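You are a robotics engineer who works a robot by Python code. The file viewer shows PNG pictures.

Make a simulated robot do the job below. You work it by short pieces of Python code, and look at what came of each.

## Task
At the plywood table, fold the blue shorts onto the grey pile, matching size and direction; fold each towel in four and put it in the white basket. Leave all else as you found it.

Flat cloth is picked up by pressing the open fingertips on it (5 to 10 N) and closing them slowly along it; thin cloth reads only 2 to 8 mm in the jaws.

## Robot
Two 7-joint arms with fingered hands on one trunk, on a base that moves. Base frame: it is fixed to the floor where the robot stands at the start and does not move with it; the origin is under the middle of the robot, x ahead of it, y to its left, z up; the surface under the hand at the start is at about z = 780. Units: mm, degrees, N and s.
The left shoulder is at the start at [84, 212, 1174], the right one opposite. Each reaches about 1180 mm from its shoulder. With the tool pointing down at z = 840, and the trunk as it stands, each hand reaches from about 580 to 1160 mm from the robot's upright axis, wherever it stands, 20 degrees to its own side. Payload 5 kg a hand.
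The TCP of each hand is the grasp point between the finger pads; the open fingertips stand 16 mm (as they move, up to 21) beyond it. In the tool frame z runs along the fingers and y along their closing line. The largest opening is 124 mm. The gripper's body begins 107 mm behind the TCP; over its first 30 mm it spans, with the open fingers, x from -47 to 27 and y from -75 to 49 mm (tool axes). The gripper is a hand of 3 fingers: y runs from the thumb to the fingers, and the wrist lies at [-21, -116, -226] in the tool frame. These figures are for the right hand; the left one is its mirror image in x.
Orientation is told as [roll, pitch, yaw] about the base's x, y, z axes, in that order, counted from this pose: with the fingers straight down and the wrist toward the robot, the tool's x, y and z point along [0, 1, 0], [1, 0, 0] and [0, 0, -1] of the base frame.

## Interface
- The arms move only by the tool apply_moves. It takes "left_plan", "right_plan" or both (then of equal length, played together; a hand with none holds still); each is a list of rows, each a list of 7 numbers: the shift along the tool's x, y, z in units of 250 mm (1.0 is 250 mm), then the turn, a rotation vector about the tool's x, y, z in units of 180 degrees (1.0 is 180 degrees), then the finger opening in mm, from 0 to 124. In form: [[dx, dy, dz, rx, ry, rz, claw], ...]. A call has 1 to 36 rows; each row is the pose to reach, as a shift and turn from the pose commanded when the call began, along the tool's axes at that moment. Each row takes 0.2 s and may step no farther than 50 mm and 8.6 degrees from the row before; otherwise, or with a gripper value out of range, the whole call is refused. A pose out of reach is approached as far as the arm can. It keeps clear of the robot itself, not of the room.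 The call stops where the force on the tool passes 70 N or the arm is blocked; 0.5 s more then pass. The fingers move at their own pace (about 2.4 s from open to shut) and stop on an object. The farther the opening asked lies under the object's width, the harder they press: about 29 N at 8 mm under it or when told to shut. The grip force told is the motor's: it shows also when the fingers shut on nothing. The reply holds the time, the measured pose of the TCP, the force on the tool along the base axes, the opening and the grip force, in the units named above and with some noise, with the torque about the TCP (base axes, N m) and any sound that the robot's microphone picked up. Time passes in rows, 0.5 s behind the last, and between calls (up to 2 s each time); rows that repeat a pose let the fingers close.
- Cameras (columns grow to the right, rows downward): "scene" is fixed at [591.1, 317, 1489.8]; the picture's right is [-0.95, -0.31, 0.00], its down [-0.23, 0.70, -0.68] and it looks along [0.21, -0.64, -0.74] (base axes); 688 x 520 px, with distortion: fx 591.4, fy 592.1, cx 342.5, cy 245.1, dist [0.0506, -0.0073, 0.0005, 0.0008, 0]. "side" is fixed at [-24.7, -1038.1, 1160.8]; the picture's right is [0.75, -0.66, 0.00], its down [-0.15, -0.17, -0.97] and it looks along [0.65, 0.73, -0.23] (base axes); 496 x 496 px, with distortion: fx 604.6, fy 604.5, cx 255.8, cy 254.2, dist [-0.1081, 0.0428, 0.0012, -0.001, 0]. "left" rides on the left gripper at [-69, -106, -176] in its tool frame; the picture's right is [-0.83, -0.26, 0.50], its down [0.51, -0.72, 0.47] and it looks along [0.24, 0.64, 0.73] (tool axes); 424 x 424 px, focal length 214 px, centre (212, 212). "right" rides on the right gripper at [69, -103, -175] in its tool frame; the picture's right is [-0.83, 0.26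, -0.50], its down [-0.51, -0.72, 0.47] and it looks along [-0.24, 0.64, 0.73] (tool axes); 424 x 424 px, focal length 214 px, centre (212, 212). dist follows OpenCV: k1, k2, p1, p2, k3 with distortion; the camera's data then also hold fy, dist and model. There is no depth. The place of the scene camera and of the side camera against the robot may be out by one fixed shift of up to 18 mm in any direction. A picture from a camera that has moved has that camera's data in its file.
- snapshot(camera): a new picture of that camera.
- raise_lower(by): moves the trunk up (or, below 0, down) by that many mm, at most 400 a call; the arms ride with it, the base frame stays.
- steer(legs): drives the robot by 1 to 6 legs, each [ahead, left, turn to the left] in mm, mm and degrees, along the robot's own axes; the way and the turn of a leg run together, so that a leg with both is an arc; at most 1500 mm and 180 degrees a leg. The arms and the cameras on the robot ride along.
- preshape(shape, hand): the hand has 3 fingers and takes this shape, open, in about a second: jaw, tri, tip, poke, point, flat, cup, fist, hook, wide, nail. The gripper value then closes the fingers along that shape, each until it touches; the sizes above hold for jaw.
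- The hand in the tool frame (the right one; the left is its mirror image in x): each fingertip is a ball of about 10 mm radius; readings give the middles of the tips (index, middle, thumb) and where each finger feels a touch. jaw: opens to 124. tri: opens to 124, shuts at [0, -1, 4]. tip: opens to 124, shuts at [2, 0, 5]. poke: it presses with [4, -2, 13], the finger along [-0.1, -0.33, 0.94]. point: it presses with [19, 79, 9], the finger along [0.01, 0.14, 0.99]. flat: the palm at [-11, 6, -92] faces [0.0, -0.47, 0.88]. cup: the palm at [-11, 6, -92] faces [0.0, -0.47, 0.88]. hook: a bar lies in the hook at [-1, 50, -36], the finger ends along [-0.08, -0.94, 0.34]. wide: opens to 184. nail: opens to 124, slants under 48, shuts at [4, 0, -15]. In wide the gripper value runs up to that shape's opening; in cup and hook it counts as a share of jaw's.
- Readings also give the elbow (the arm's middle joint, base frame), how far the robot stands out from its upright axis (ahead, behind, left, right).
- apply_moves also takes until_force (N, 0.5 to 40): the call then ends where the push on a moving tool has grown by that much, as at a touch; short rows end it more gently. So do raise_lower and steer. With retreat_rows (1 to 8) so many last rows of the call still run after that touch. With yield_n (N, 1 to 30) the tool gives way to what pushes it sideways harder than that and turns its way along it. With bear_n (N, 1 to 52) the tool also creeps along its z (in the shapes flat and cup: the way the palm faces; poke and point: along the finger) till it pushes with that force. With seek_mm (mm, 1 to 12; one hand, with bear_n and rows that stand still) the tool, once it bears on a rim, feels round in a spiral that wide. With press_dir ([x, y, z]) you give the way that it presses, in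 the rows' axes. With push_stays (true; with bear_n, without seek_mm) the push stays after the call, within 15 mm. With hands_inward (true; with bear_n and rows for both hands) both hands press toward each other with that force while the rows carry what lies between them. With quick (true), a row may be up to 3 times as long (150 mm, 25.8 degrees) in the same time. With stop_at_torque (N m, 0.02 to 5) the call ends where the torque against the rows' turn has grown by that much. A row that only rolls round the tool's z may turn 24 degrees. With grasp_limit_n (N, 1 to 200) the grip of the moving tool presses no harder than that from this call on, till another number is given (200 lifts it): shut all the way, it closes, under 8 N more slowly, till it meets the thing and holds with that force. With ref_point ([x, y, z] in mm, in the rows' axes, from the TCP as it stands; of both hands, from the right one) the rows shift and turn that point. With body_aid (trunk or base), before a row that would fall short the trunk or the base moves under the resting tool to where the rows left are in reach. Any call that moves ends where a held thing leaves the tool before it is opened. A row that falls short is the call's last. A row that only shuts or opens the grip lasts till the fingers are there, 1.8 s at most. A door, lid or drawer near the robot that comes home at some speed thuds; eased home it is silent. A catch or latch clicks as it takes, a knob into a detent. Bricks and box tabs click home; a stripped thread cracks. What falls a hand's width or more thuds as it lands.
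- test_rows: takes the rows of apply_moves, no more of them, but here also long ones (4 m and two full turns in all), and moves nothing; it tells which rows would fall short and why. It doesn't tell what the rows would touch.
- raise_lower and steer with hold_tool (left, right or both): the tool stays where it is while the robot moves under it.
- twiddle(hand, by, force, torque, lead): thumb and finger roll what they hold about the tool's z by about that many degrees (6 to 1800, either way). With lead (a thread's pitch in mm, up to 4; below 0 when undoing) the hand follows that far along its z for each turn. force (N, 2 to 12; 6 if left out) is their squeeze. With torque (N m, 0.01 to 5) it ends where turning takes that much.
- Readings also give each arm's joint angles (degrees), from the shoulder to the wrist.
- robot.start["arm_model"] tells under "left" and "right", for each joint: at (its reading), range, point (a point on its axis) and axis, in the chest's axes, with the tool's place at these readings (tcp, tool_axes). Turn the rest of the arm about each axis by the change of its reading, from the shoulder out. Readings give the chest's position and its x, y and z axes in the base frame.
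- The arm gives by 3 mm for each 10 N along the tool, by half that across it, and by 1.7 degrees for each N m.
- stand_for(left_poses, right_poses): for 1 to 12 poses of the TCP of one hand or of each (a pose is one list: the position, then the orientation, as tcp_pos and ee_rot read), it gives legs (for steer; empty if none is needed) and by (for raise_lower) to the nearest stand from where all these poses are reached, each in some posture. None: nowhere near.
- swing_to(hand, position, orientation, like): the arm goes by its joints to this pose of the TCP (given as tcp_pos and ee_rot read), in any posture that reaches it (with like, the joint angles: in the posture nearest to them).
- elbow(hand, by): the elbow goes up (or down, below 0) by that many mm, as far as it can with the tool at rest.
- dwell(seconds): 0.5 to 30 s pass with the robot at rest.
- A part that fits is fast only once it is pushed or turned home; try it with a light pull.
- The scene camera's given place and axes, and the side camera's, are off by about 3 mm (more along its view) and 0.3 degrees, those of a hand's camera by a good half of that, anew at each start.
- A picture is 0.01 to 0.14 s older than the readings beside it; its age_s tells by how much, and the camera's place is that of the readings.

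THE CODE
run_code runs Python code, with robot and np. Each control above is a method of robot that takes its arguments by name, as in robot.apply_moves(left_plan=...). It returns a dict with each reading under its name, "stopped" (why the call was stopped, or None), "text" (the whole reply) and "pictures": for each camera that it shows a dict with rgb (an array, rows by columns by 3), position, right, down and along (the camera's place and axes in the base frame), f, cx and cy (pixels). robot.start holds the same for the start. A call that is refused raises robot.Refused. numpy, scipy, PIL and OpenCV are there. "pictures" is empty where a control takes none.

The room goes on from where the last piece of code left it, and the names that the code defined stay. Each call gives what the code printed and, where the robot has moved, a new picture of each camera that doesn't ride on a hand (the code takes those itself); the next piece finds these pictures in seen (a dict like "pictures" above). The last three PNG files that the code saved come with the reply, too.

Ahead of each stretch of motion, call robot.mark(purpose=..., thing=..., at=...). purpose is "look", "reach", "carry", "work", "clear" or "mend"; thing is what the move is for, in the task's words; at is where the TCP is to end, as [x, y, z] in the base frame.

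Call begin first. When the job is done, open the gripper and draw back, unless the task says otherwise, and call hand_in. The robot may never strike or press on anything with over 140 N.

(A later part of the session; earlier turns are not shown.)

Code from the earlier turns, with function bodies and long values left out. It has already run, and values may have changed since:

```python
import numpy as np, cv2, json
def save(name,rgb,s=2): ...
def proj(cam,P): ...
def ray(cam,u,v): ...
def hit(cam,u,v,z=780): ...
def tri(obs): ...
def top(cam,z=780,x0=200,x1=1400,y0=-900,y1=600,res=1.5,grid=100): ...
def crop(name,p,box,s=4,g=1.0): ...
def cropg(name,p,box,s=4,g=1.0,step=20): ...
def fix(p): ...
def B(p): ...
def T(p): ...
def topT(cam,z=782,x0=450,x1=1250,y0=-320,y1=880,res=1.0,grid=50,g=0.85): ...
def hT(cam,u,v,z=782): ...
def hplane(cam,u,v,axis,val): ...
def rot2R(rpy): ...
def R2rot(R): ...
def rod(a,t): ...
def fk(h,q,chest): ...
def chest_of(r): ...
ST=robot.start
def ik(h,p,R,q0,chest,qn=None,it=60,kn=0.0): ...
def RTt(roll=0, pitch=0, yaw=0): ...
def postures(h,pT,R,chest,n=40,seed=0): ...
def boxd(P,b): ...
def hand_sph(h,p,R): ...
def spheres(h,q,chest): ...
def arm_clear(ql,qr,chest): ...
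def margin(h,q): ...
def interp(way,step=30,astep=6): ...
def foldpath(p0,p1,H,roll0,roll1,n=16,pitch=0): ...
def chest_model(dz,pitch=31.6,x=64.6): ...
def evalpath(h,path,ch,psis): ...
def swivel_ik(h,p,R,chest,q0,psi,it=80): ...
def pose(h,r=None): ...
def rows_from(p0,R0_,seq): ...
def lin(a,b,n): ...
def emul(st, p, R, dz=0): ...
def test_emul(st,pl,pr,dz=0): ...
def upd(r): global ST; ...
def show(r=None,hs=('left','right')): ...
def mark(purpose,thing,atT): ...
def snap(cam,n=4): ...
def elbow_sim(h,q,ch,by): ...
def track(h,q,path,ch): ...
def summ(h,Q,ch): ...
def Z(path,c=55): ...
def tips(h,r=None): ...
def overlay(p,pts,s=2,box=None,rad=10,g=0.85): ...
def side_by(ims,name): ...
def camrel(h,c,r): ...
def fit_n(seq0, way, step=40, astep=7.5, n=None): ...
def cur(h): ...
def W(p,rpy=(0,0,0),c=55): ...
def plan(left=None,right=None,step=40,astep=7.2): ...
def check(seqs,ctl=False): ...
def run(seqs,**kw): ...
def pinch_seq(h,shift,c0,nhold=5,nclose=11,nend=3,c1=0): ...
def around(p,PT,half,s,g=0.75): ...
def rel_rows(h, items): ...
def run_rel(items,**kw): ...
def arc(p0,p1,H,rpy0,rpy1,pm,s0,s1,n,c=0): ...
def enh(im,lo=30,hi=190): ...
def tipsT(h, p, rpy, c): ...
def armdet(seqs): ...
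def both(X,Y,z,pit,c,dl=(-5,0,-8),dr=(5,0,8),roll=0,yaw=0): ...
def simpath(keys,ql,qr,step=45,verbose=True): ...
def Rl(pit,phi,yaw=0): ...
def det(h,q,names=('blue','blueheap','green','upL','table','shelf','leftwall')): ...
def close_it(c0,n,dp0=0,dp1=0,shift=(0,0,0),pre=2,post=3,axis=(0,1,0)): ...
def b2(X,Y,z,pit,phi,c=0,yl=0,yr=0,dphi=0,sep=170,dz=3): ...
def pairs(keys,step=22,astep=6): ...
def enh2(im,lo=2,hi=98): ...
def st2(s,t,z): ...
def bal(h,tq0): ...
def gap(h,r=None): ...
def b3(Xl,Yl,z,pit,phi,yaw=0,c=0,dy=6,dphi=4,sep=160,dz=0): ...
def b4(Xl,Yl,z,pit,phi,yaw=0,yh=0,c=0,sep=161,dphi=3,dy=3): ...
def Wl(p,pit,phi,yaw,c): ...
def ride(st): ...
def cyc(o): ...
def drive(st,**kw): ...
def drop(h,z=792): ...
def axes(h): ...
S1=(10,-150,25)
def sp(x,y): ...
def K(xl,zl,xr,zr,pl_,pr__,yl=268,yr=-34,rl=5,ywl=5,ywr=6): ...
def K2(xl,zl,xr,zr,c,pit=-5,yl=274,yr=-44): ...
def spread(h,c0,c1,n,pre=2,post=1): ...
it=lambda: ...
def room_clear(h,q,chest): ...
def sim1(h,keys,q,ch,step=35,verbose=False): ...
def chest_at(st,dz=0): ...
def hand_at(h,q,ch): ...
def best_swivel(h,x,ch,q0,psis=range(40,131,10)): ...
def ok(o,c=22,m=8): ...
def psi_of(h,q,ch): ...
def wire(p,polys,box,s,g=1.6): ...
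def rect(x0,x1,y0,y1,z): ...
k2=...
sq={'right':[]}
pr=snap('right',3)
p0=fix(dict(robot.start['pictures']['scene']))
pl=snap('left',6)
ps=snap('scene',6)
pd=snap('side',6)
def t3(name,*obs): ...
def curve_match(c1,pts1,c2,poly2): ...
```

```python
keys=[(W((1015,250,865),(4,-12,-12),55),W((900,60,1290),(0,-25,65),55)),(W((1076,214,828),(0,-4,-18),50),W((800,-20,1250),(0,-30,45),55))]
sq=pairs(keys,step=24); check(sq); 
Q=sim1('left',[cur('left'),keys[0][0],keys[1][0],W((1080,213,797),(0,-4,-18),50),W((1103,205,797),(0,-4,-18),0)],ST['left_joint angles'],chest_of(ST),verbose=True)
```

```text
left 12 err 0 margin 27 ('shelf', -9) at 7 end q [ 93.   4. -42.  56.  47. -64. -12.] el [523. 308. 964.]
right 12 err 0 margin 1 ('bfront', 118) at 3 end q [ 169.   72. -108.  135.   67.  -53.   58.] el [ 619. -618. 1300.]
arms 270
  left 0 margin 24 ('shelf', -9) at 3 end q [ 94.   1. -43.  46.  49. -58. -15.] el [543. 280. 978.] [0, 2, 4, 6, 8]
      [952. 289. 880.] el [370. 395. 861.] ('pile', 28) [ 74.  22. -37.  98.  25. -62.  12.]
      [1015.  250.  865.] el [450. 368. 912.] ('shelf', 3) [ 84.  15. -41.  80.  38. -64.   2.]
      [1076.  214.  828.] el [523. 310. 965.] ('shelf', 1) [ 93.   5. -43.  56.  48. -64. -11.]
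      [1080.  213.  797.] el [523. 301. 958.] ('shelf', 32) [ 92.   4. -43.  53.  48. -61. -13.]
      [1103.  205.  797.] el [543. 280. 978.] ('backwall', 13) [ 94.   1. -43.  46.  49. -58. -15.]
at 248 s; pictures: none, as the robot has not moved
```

```python
ch=chest_of(ST)
for by in (-120,-150,-180):
    q=elbow_sim('right',ST['right_joint angles'],ch,by); print(by,psi_of('right',q,ch),room_clear('right',q,ch))
    sim1('right',[cur('right'),W((900,60,1290),(0,-25,65),55),W((820,0,1240),(0,-30,50),55)],q,ch)
Q=sim1('left',[cur('left'),W((1015,250,860),(4,-22,-12),55),W((1072,216,832),(0,-14,-18),50),W((1080,213,808),(0,-6,-18),50),W((1080,213,797),(0,-4,-18),50)],ST['left_joint angles'],ch,verbose=True)
```

```text
-120 55 ('bright', 69)
  right 0 margin 13 ('bright', 69) at 0 end q [113.  66. -49. 131.  67. -65.  43.] el [ 691. -566. 1166.] [0, 3, 6]
-150 44 ('bright', 44)
  right 0 margin 13 ('bright', 44) at 0 end q [100.  59. -32. 131.  65. -74.  38.] el [ 713. -528. 1107.] [0, 3, 6]
-180 32 ('bright', 19)
  right 0 margin 13 ('bright', 19) at 0 end q [ 90.  46. -16. 131.  60. -88.  31.] el [ 736. -445. 1026.] [0, 3, 6]
  left 0 margin 28 ('pile', 19) at 1 end q [ 93.   5. -46.  53.  50. -60. -12.] el [523. 307. 962.] [0, 2, 4, 6, 8]
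      [952. 289. 880.] el [370. 395. 861.] ('pile', 28) [ 74.  22. -37.  98.  25. -62.  12.]
      [1015.  250.  860.] el [417. 373. 881.] ('pile', 21) [ 79.  17. -39.  85.  36. -54.   2.]
      [1072.  216.  832.] el [489. 335. 932.] ('shelf', 23) [ 88.   9. -43.  65.  49. -55. -10.]
      [1080.  213.  808.] el [517. 313. 958.] ('shelf', 25) [ 92.   6. -45.  56.  50. -59. -11.]
      [1080.  213.  797.] el [523. 307. 962.] ('shelf', 32) [ 93.   5. -46.  53.  50. -60. -12.]
at 248 s; pictures: none, as the robot has not moved
```

```python
mark('clear','white basket',(845,15,1265))
r=upd(robot.elbow(hand='right',by=-135)); show(r,('right',))
keys=[(W((1015,248,862),(3,-20,-12),55),W((925,70,1290),(0,-25,68),55)),(W((1072,216,832),(0,-14,-18),50),W((845,15,1265),(0,-28,55),55))]
sq=pairs(keys,step=22); check(sq)
mark('reach','orange towel corner',(1072,216,832))
r=run(sq)
pl=snap('left',4); pd=snap('side',4)
side_by([cropg(None,pl,(150,130,370,350),4,0.7,0),cropg(None,pd,(386,220,496,330),8,0.8,0)],'a.png')
topT(pl,785,980,1180,100,350,0.3).save('b.png')
```

```text
t 249.8 stopped None base [59.1, -175.4, -10.3] chest [123.8, -189.8, 1184.5]
  right T [1010.1  128.5 1289.6] rpy [  0.1 -18.1  84.9] F [0.1 0.8 0.7] w 54.0 g 0.1 el [ 792. -316. 1191.] q [121.  33. -46.  71.  96. -80. -22.] ('bright', 61)
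left 10 err 0 margin 32 ('shelf', 20) at 8 end q [ 88.   9. -42.  65.  49. -55. -11.] el [489. 332. 930.]
right 10 err 0 margin 21 ('bright', 71) at 0 end q [111.  60. -43. 123.  73. -69.  32.] el [ 718. -527. 1152.]
arms 297
t 252.8 stopped None base [59.1, -175.4, -10.3] chest [124.3, -189.7, 1184.4]
  left T [1072.3  215.5  832.6] rpy [  0.2 -14.  -18.1] F [ 0.3 -1.1 -1.2] w 50.7 g 0.1 el [489. 330. 928.] q [ 87.   9. -42.  65.  48. -56. -11.] ('shelf', 23)
  right T [ 845.4   15.1 1264.1] rpy [ -0.2 -28.   55.2] F [0.2 0.2 0.2] w 54.0 g 0.1 el [ 721. -523. 1146.] q [110.  60. -41. 124.  73. -70.  31.] ('bfront', 124)
  extra {"left joints allow a turn about the tool's z of": [60.0, -130.0], "right joints allow a turn about the tool's z of": [140.0, -200.0]}
at 253 s; pictures: scene, side, a.png, b.png
```

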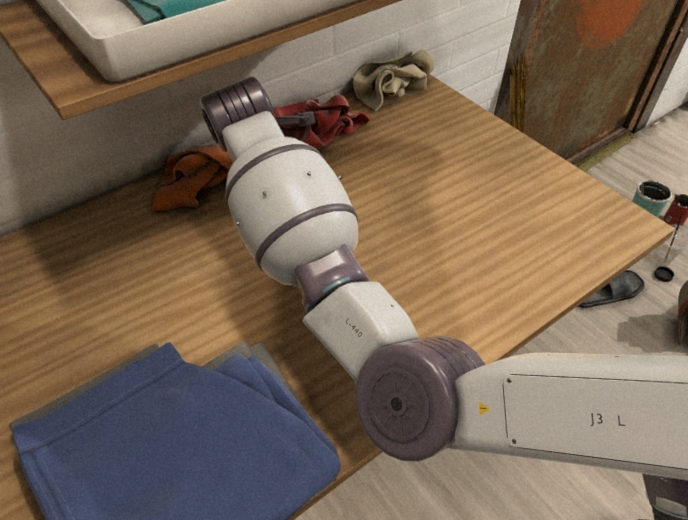

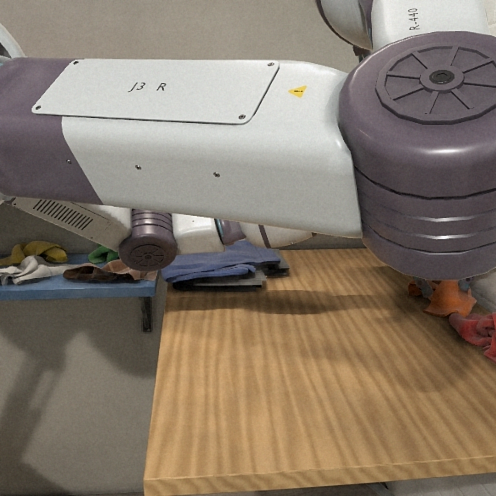

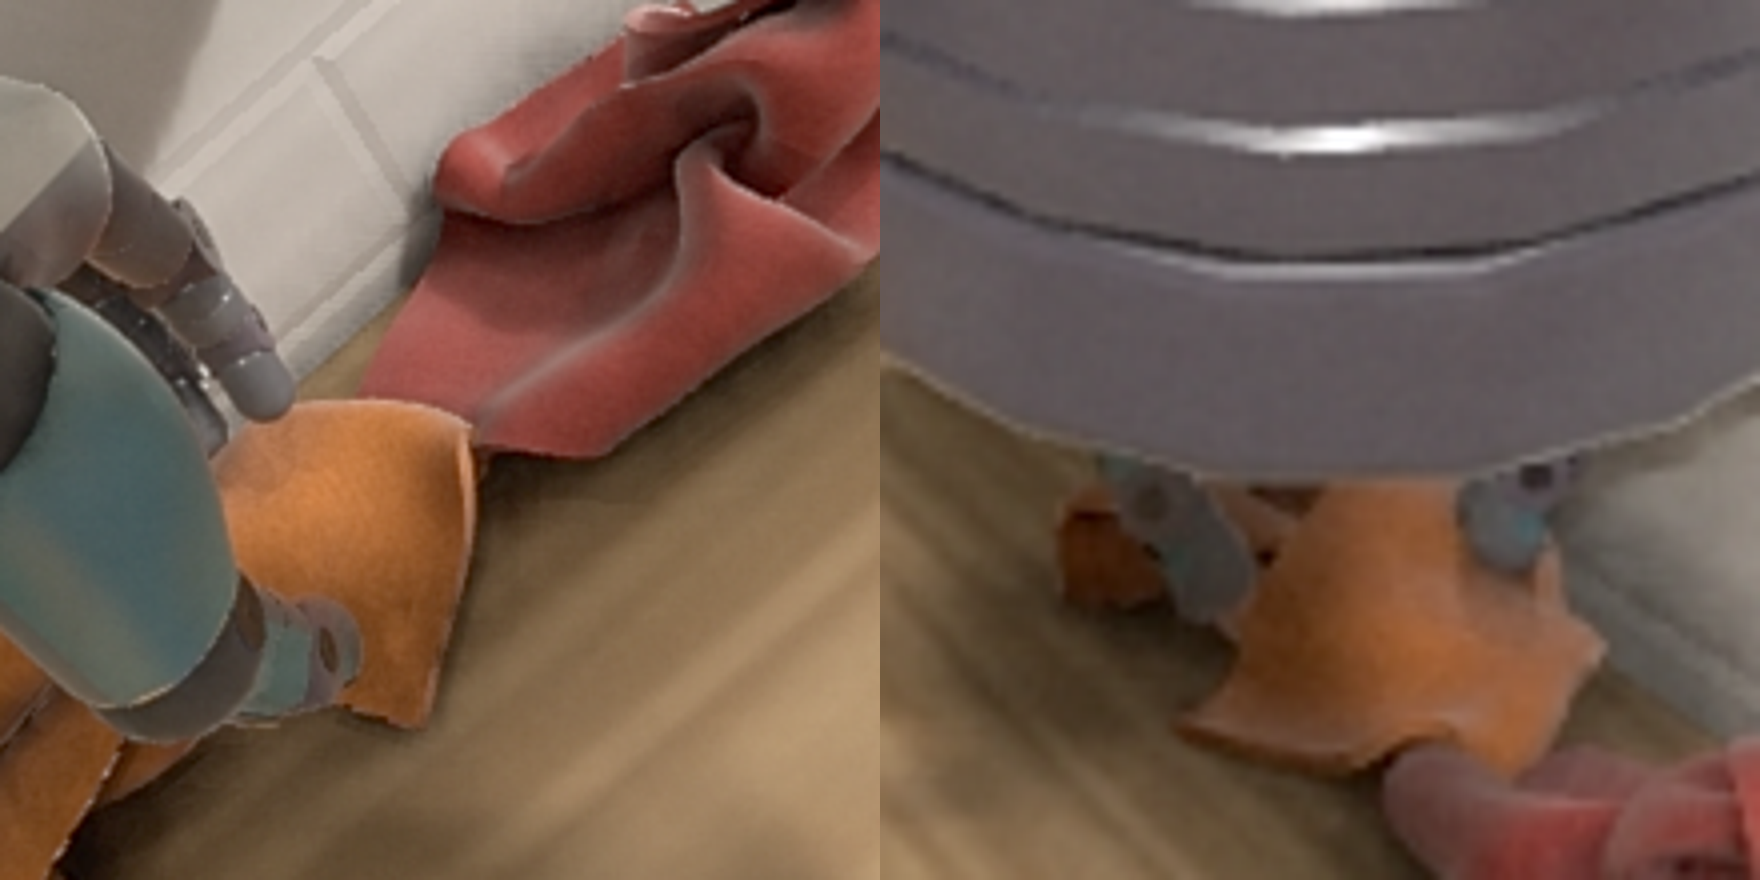

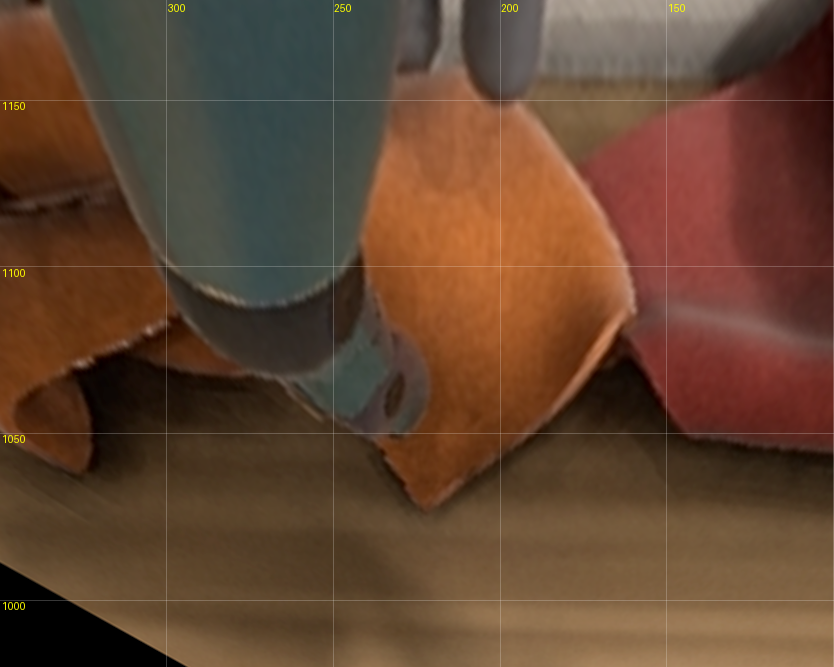

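```python
sq={'left':lin(cur('left'),W((1075,212,809),(0,-5,-14),50),3)}
mark('reach','orange towel corner',(1075,212,798))
r=run(sq); tq0=T(ST['left_wrist_torque']); print(ST['left_contact_force'])
r=run_rel({'left':[([0,0,0],[0,0,0],50)]*7},bear_n=10); bal('left',tq0)
pl=snap('left',4); pd=snap('side',4)
side_by([cropg(None,pl,(150,130,370,350),4,0.7,0),cropg(None,pd,(386,220,496,330),8,0.8,0)],'a.png')
print(T(tips('left')))
```

```text
t 253.9 stopped None base [59.1, -175.4, -10.3] chest [124.2, -190.0, 1184.4]
  left T [1075.3  211.9  808.6] rpy [  0.   -5.1 -14.1] F [-0.1 -0.9 -1. ] w 50.7 g 0.0 el [514. 310. 950.] q [ 91.   5. -44.  58.  44. -61.  -6.] ('shelf', 23)
  extra {"left joints allow a turn about the tool's z of": [40.0, -110.0]}
[-0.6, -0.7, -1.0]
t 255.4 stopped None base [59.1, -175.4, -10.3] chest [122.8, -189.3, 1184.5]
  left T [1076.3  210.7  798.4] rpy [ -0.3  -5.  -14.1] F [-1.3 -0.2 10.6] w 51.1 g 0.1 el [515. 306. 948.] q [ 90.   5. -44.  57.  44. -60.  -7.] ('shelf', 32)
  extra {'left_mean force': [-0.41, -0.05, 4.77], 'right_mean force': [0.09, 0.39, 0.39], "left joints allow a turn about the tool's z of": [40.0, -100.0]}
   tq [21.1 13.5 12. ] tips [[-7.8, 34.6, 4.7], [16.2, 34.7, 4.8], [1.2, -36.3, 3.0]]
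left centre of pressure along closing line, mm (neg=thumb): -28.3 F 10.6
[[1108.2  194.6  796.8]
 [1114.1  217.9  796.6]
 [1041.7  220.6  792.2]]
at 255 s; pictures: scene, side, a.png
```

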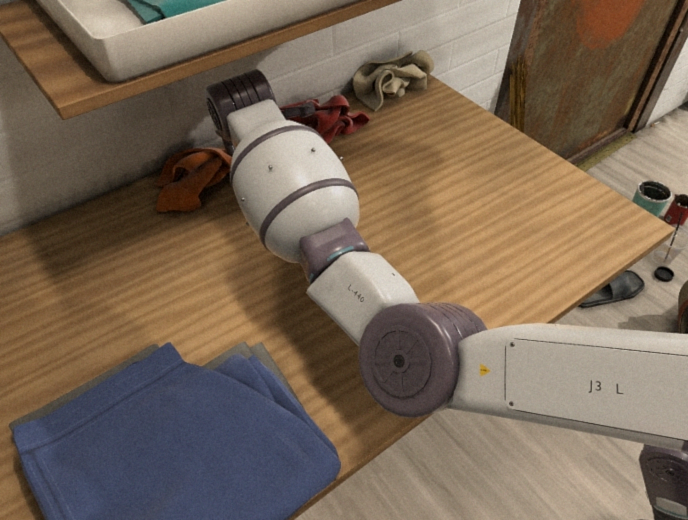

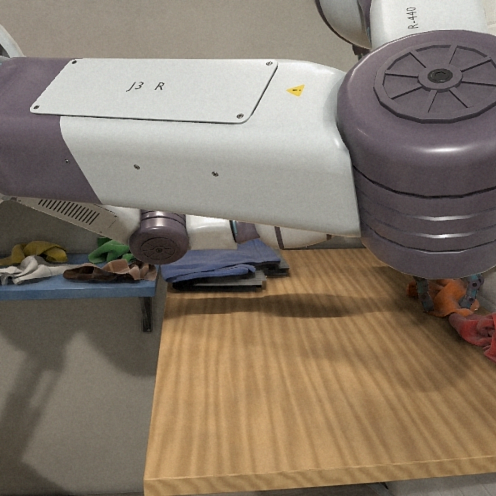

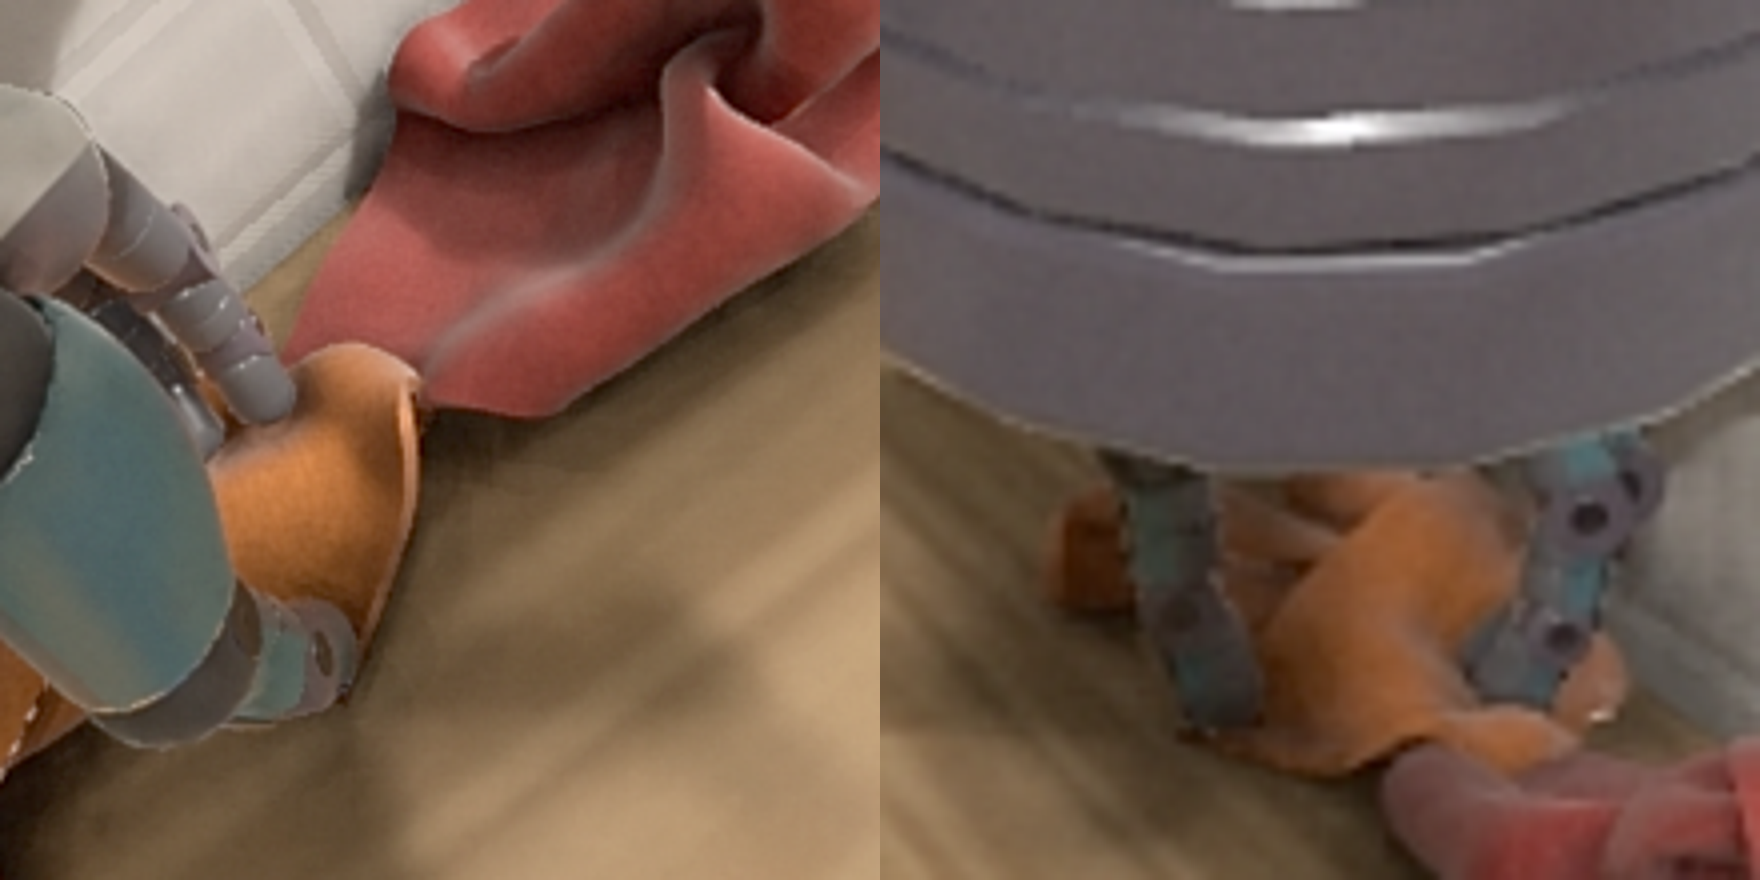

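```python
ax,ay=axes('left')
mark('work','orange towel corner',(1089,207,797))
r=run_rel({'left':close_it(50,12,1.5,2.5,shift=ay*13,axis=ax,pre=1,post=3)},bear_n=10)
print(gap('left'))
pl=snap('left',3); pd=snap('side',3)
side_by([cropg(None,pl,(150,130,370,350),4,0.7,0),cropg(None,pd,(386,220,496,330),8,0.8,0)],'a.png')
```

```text
t 259.1 stopped None base [59.1, -175.4, -10.3] chest [122.5, -189.1, 1184.5]
  left T [1088.7  207.7  798.1] rpy [ -0.   -3.  -14.2] F [-1.3  0.6 10.2] w 9.6 g 29.6 el [533. 290. 966.] q [ 93.   2. -44.  51.  45. -60.  -8.] ('backwall', 25)
  extra {'left_mean force': [-1.69, 1.1, 10.9], 'right_mean force': [-0.05, 0.44, 0.21], "left joints allow a turn about the tool's z of": [30.0, -90.0]}
   tq [  8.9 -14.5   8. ] tips [[-9.9, 11.6, 4.0], [16.0, 13.1, 3.7], [-1.3, -8.5, 1.0]]
[20.1 21.6]
at 259 s; pictures: scene, side, a.png
```

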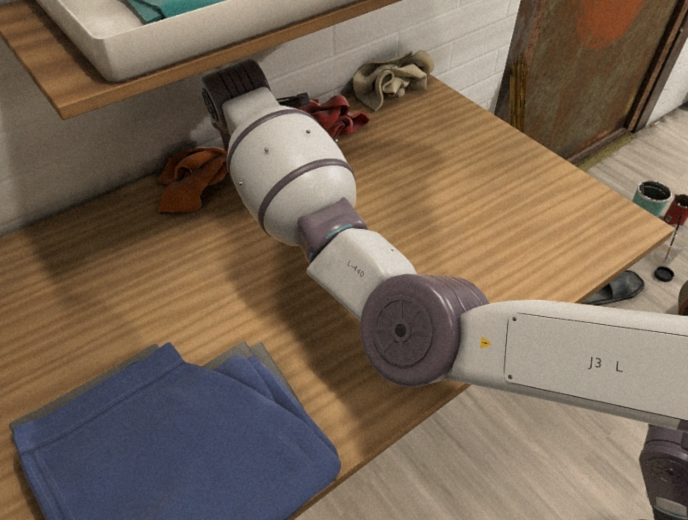

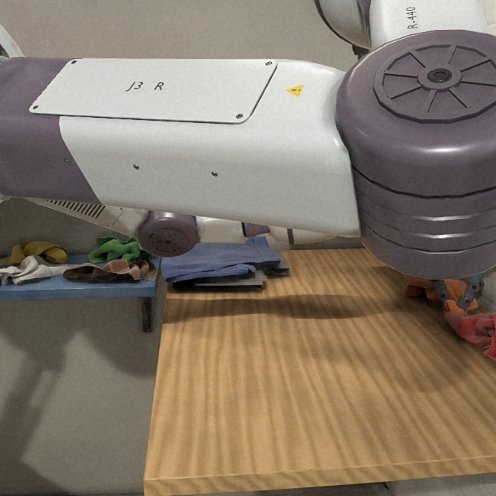

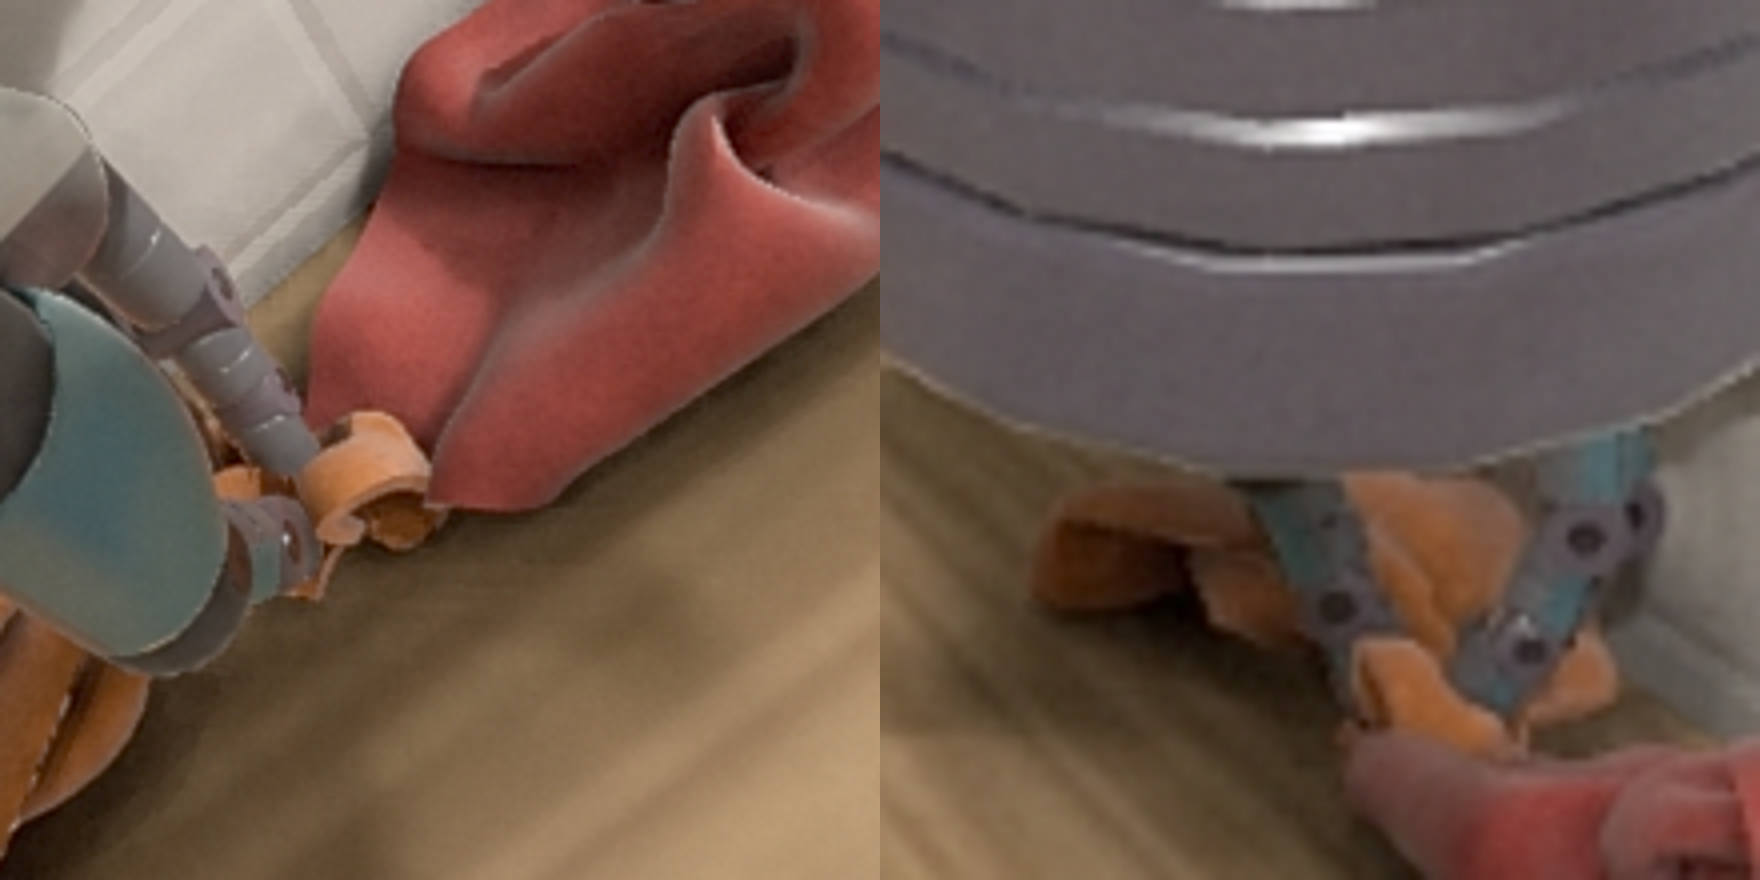

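```python
keys=[(W((1062,212,822),(0,-13,-12),0),W((835,0,1245),(0,-28,50),55)),(W((935,212,885),(3,-28,-6),0),W((800,-90,1130),(0,-35,30),55))]
sq=pairs(keys,step=20); check(sq)
mark('carry','orange towel',(935,212,885))
r=run(sq); print(gap('left'))
pl=snap('left',3)
cropg('a.png',pl,(0,0,424,424),2,0.7,0)
```

```text
left 10 err 0 margin 29 ('pile', 24) at 6 end q [ 70.  20. -38. 104.  22. -58.  17.] el [354. 374. 834.]
right 10 err 95 margin 1 ('bfront', 22) at 9 end q [ 90.  81. -43. 143.  37. -69.  68.] el [ 598. -655. 1146.]
arms 274
t 261.6 stopped None base [59.1, -175.4, -10.3] chest [124.1, -189.5, 1184.9]
  left T [966.9 211.4 864. ] rpy [  2.2 -23.7  -7.3] F [ 0.5 -0.6 -1.2] w 6.7 g 29.0 el [384. 364. 847.] q [ 73.  18. -39.  96.  27. -58.  13.] ('pile', 26)
  right T [ 812.4  -63.9 1162.1] rpy [ -0.  -33.   35.8] F [-0.1  0.4  0.2] w 54.0 g 0.1 el [ 634. -625. 1135.] q [ 96.  75. -41. 144.  47. -68.  59.] ('bfront', 73)
  extra {'right hand out of reach, approached as far as the arm can': 'row 8 (row 8: joint 4 at its end (1 is at the shoulder); short by 6.0 mm and 1.0 degrees)', "left joints allow a turn about the tool's z of": [190.0, -130.0], "right joints allow a turn about the tool's z of": [0.0, -240.0]}
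[19.8 21.1]
at 262 s; pictures: scene, side, a.png
```

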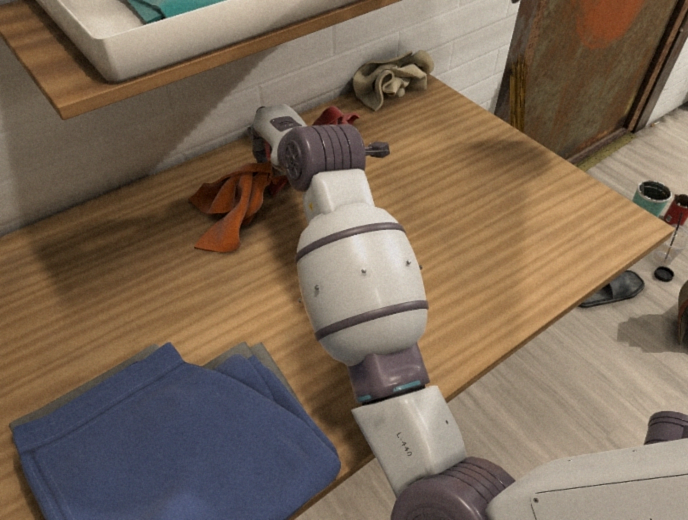

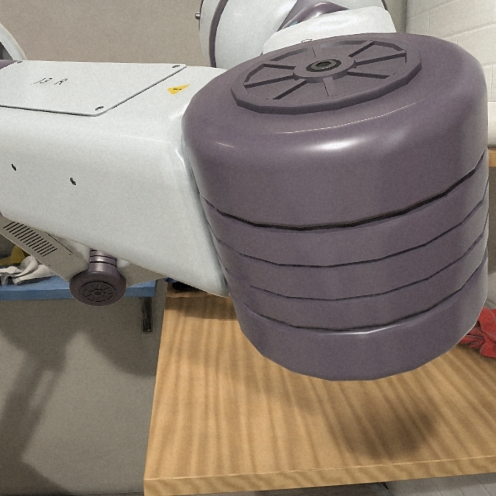

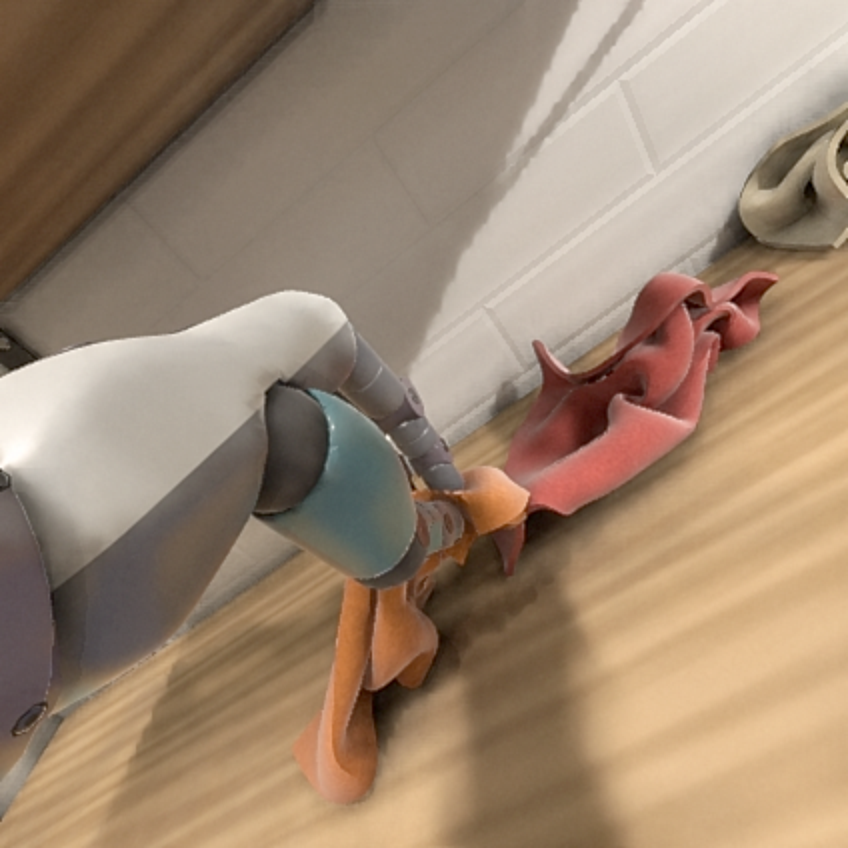

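```python
def go(sq,minclear=10,minarm=12,**kw):
    ch=chest_of(ST); QQ={}; bad=[]
    for h,s in sq.items():
        Q,e=track(h,ST[h+'_joint angles'],s,ch); QQ[h]=Q; sm=summ(h,Q,ch); print(h,len(s),'err',round(e),*sm)
        if e>3 or sm[1]<3 or sm[2][1]<minclear: bad.append(h)
    n=len(next(iter(sq.values())))
    for h in ('left','right'): QQ.setdefault(h,[np.array(ST[h+'_joint angles'])]*n)
    a=min(arm_clear(a,b,ch) for a,b in zip(QQ['left'],QQ['right'])); print('arms',a)
    if bad or a<minarm or n>36: raise RuntimeError(f'not run: {bad} arms {a} rows {n}')
    return run(sq,**kw)
mark('carry','orange towel',(831,174,864))
drive(S1); print(gap('left'))
pl=snap('left',3); ps=snap('scene',3)
side_by([cropg(None,pl,(0,0,424,424),2,0.7,0),cropg(None,ps,(200,60,450,300),3,0.7,0)],'a.png')
```

```text
t 263.7 stopped None base [-79.4, -127.9, -9.6] chest [-12.3, -142.2, 1185.0]
  left T [826.9 176.4 863.1] rpy [  2.1 -23.6  -7. ] F [ 0.6 -0.3 -1.4] w 6.7 g 29.0 el [242. 326. 847.] q [ 73.  18. -39.  96.  27. -58.  13.] ('blue', 84)
  right T [ 672.8  -99.1 1160.9] rpy [  0.  -32.9  36.1] F [-0.2  0.3  0.2] w 54.0 g 0.1 el [ 498. -662. 1135.] q [ 96.  75. -41. 144.  47. -68.  59.] ('bfront', 208)
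stance T [   8.3 -150.3    0. ] 25.4
[19.8 21.1]
at 264 s; pictures: scene, side, a.png
```

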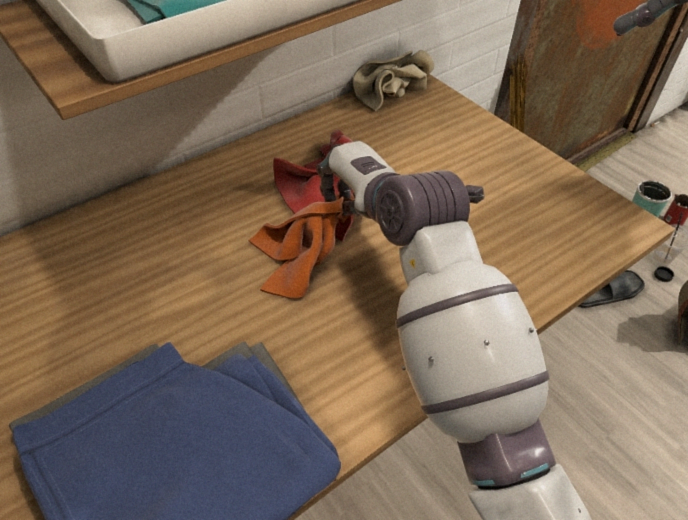

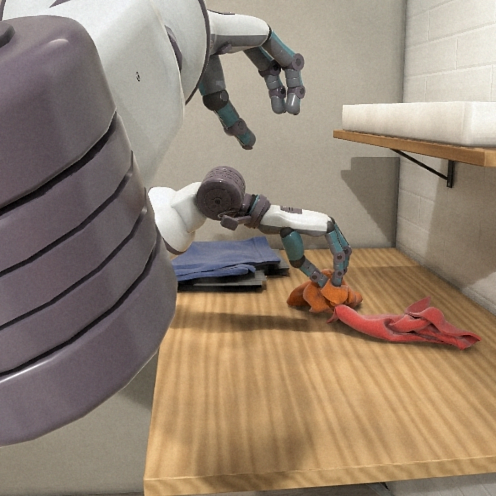

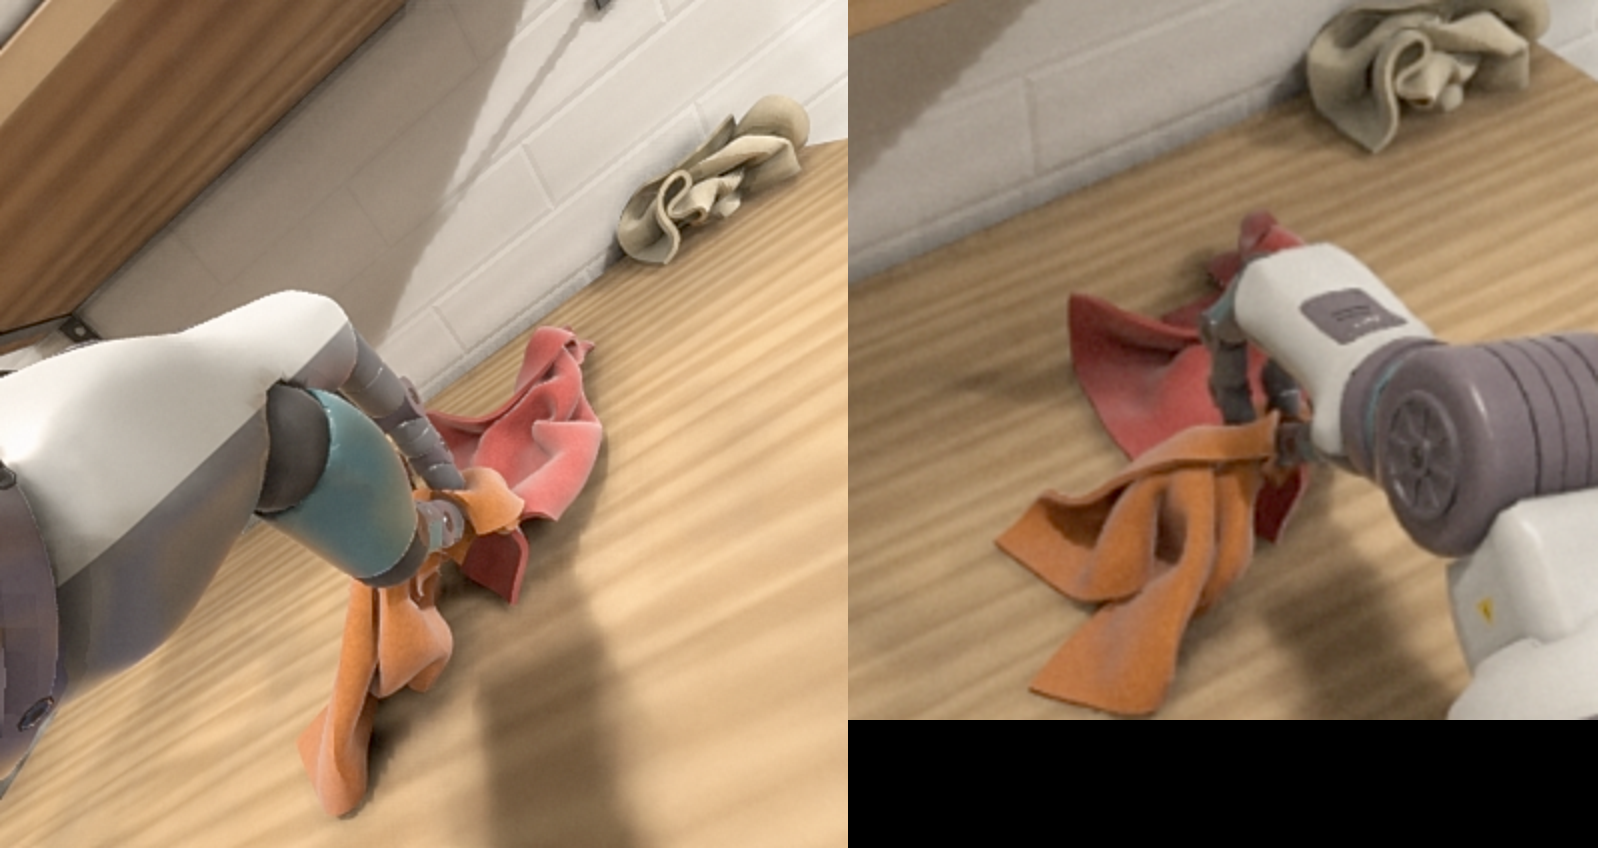

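```python
pd=snap('side',6); pl=snap('left',6); pr=snap('right',4); ps=snap('scene',6)
cropg('a.png',pd,(275,240,496,365),7,0.7,0)
side_by([cropg(None,pl,(160,190,310,340),6,0.7,0),cropg(None,ps,(240,140,380,300),6,0.6,0)],'b.png')
cropg('c.png',pr,(0,0,424,424),2,0.7,0)
```

```text
at 264 s; pictures: a.png, b.png, c.png
```

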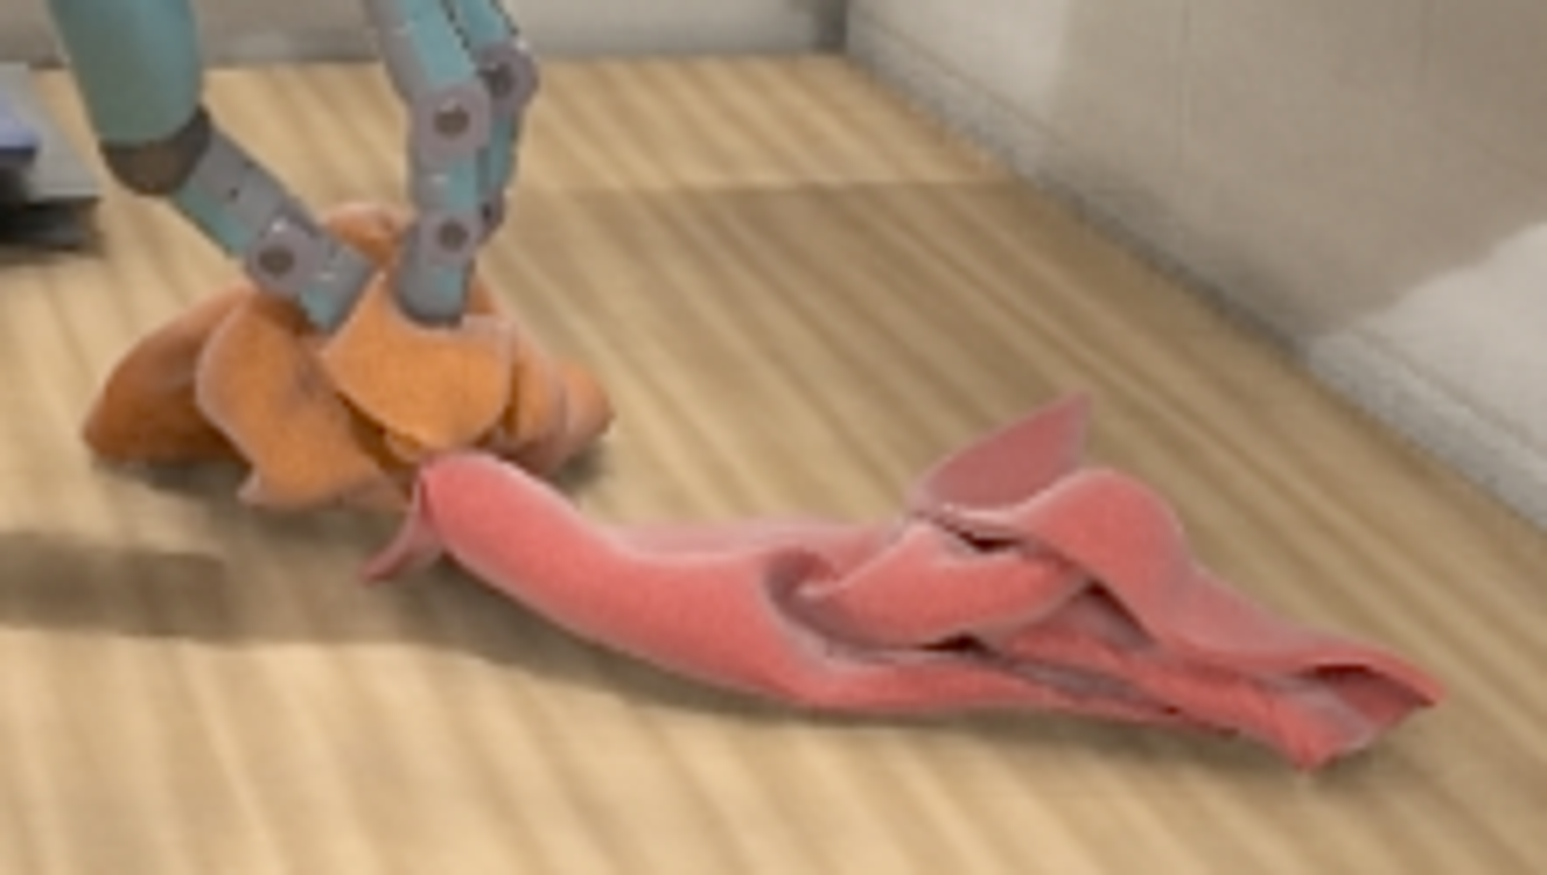

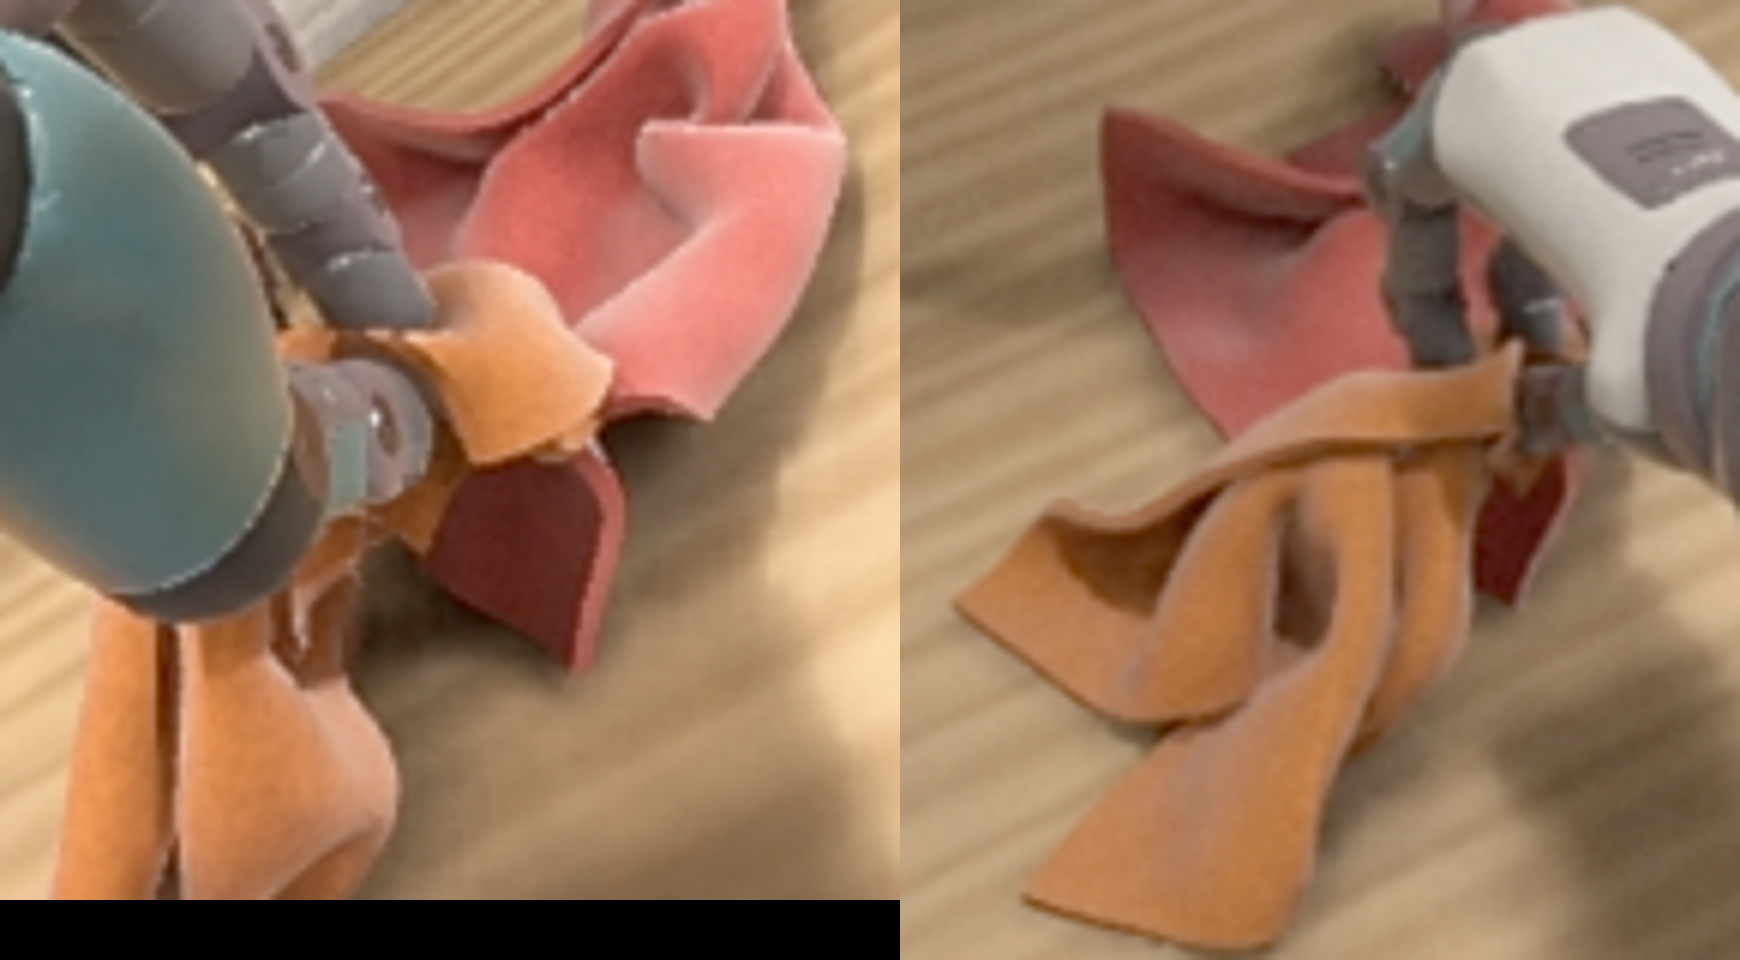

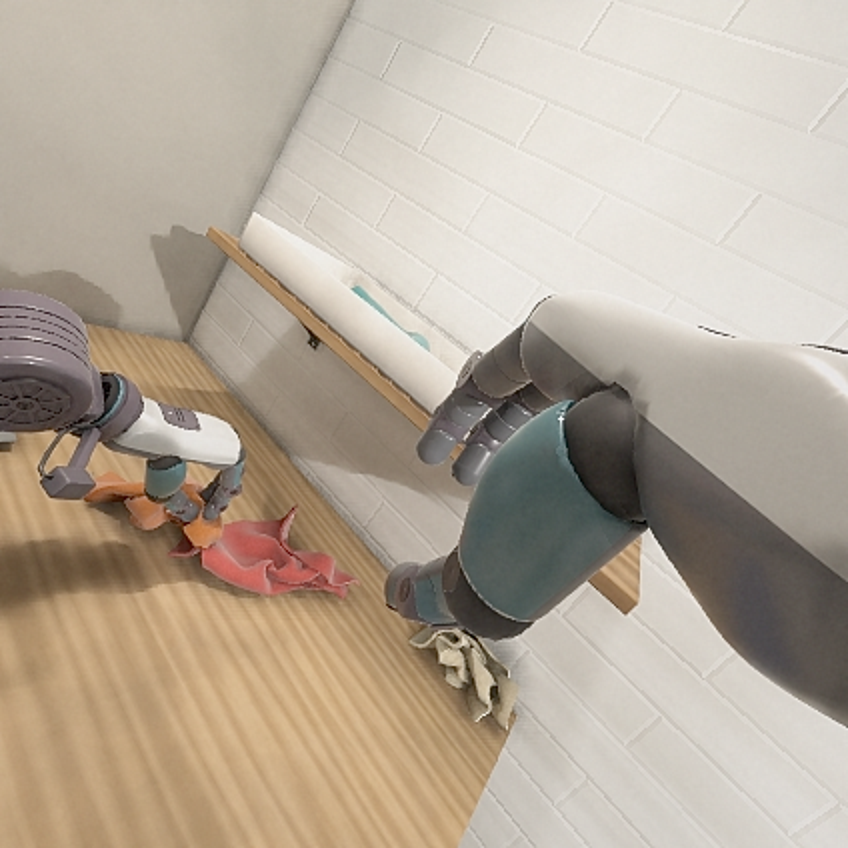

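```python
side_by([topT(pr,795,720,1180,-120,380,0.6),topT(pl,795,720,1180,-120,380,0.6)],'a.png')
ch=chest_of(ST)
for yw,rl,pt in ((30,0,-15),(45,0,-20),(20,20,-20),(60,0,-20)):
    keys=[(cur('left'),W((800,-20,980),(rl/2,-28,(36+yw)/2),50)),(cur('left'),W((900,60,850),(rl,pt-5,yw),40)),(cur('left'),W((930,85,803),(rl,pt,yw),40))]
    sq=pairs(keys,step=26); print(yw,rl,pt); check(sq)
```

```text
30 0 -15
left 21 err 0 margin 41 ('blue', 84) at 0 end q [ 73.  18. -39.  96.  27. -58.  13.] el [243. 326. 847.]
right 21 err 0 margin 1 ('shelf', 82) at 11 end q [ 88.  39. -61.  89.  28. -55.  48.] el [ 597. -415.  969.]
arms 51
45 0 -20
left 21 err 0 margin 41 ('blue', 84) at 0 end q [ 73.  18. -39.  96.  27. -58.  13.] el [243. 326. 847.]
right 21 err 0 margin 2 ('shelf', 82) at 11 end q [ 88.  43. -64.  88.  39. -39.  32.] el [ 594. -446.  982.]
arms 69
20 20 -20
left 21 err 0 margin 41 ('blue', 84) at 0 end q [ 73.  18. -39.  96.  27. -58.  13.] el [243. 326. 847.]
right 21 err 0 margin 1 ('shelf', 80) at 11 end q [ 81.  42. -56.  91.  27. -42.  62.] el [ 573. -451.  945.]
arms 84
60 0 -20
left 21 err 0 margin 41 ('blue', 84) at 0 end q [ 73.  18. -39.  96.  27. -58.  13.] el [243. 326. 847.]
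right 21 err 0 margin 2 ('shelf', 73) at 17 end q [ 93.  44. -69.  82.  71. -30.  -1.] el [ 604. -450. 1010.]
arms 64
at 264 s; pictures: a.png
```

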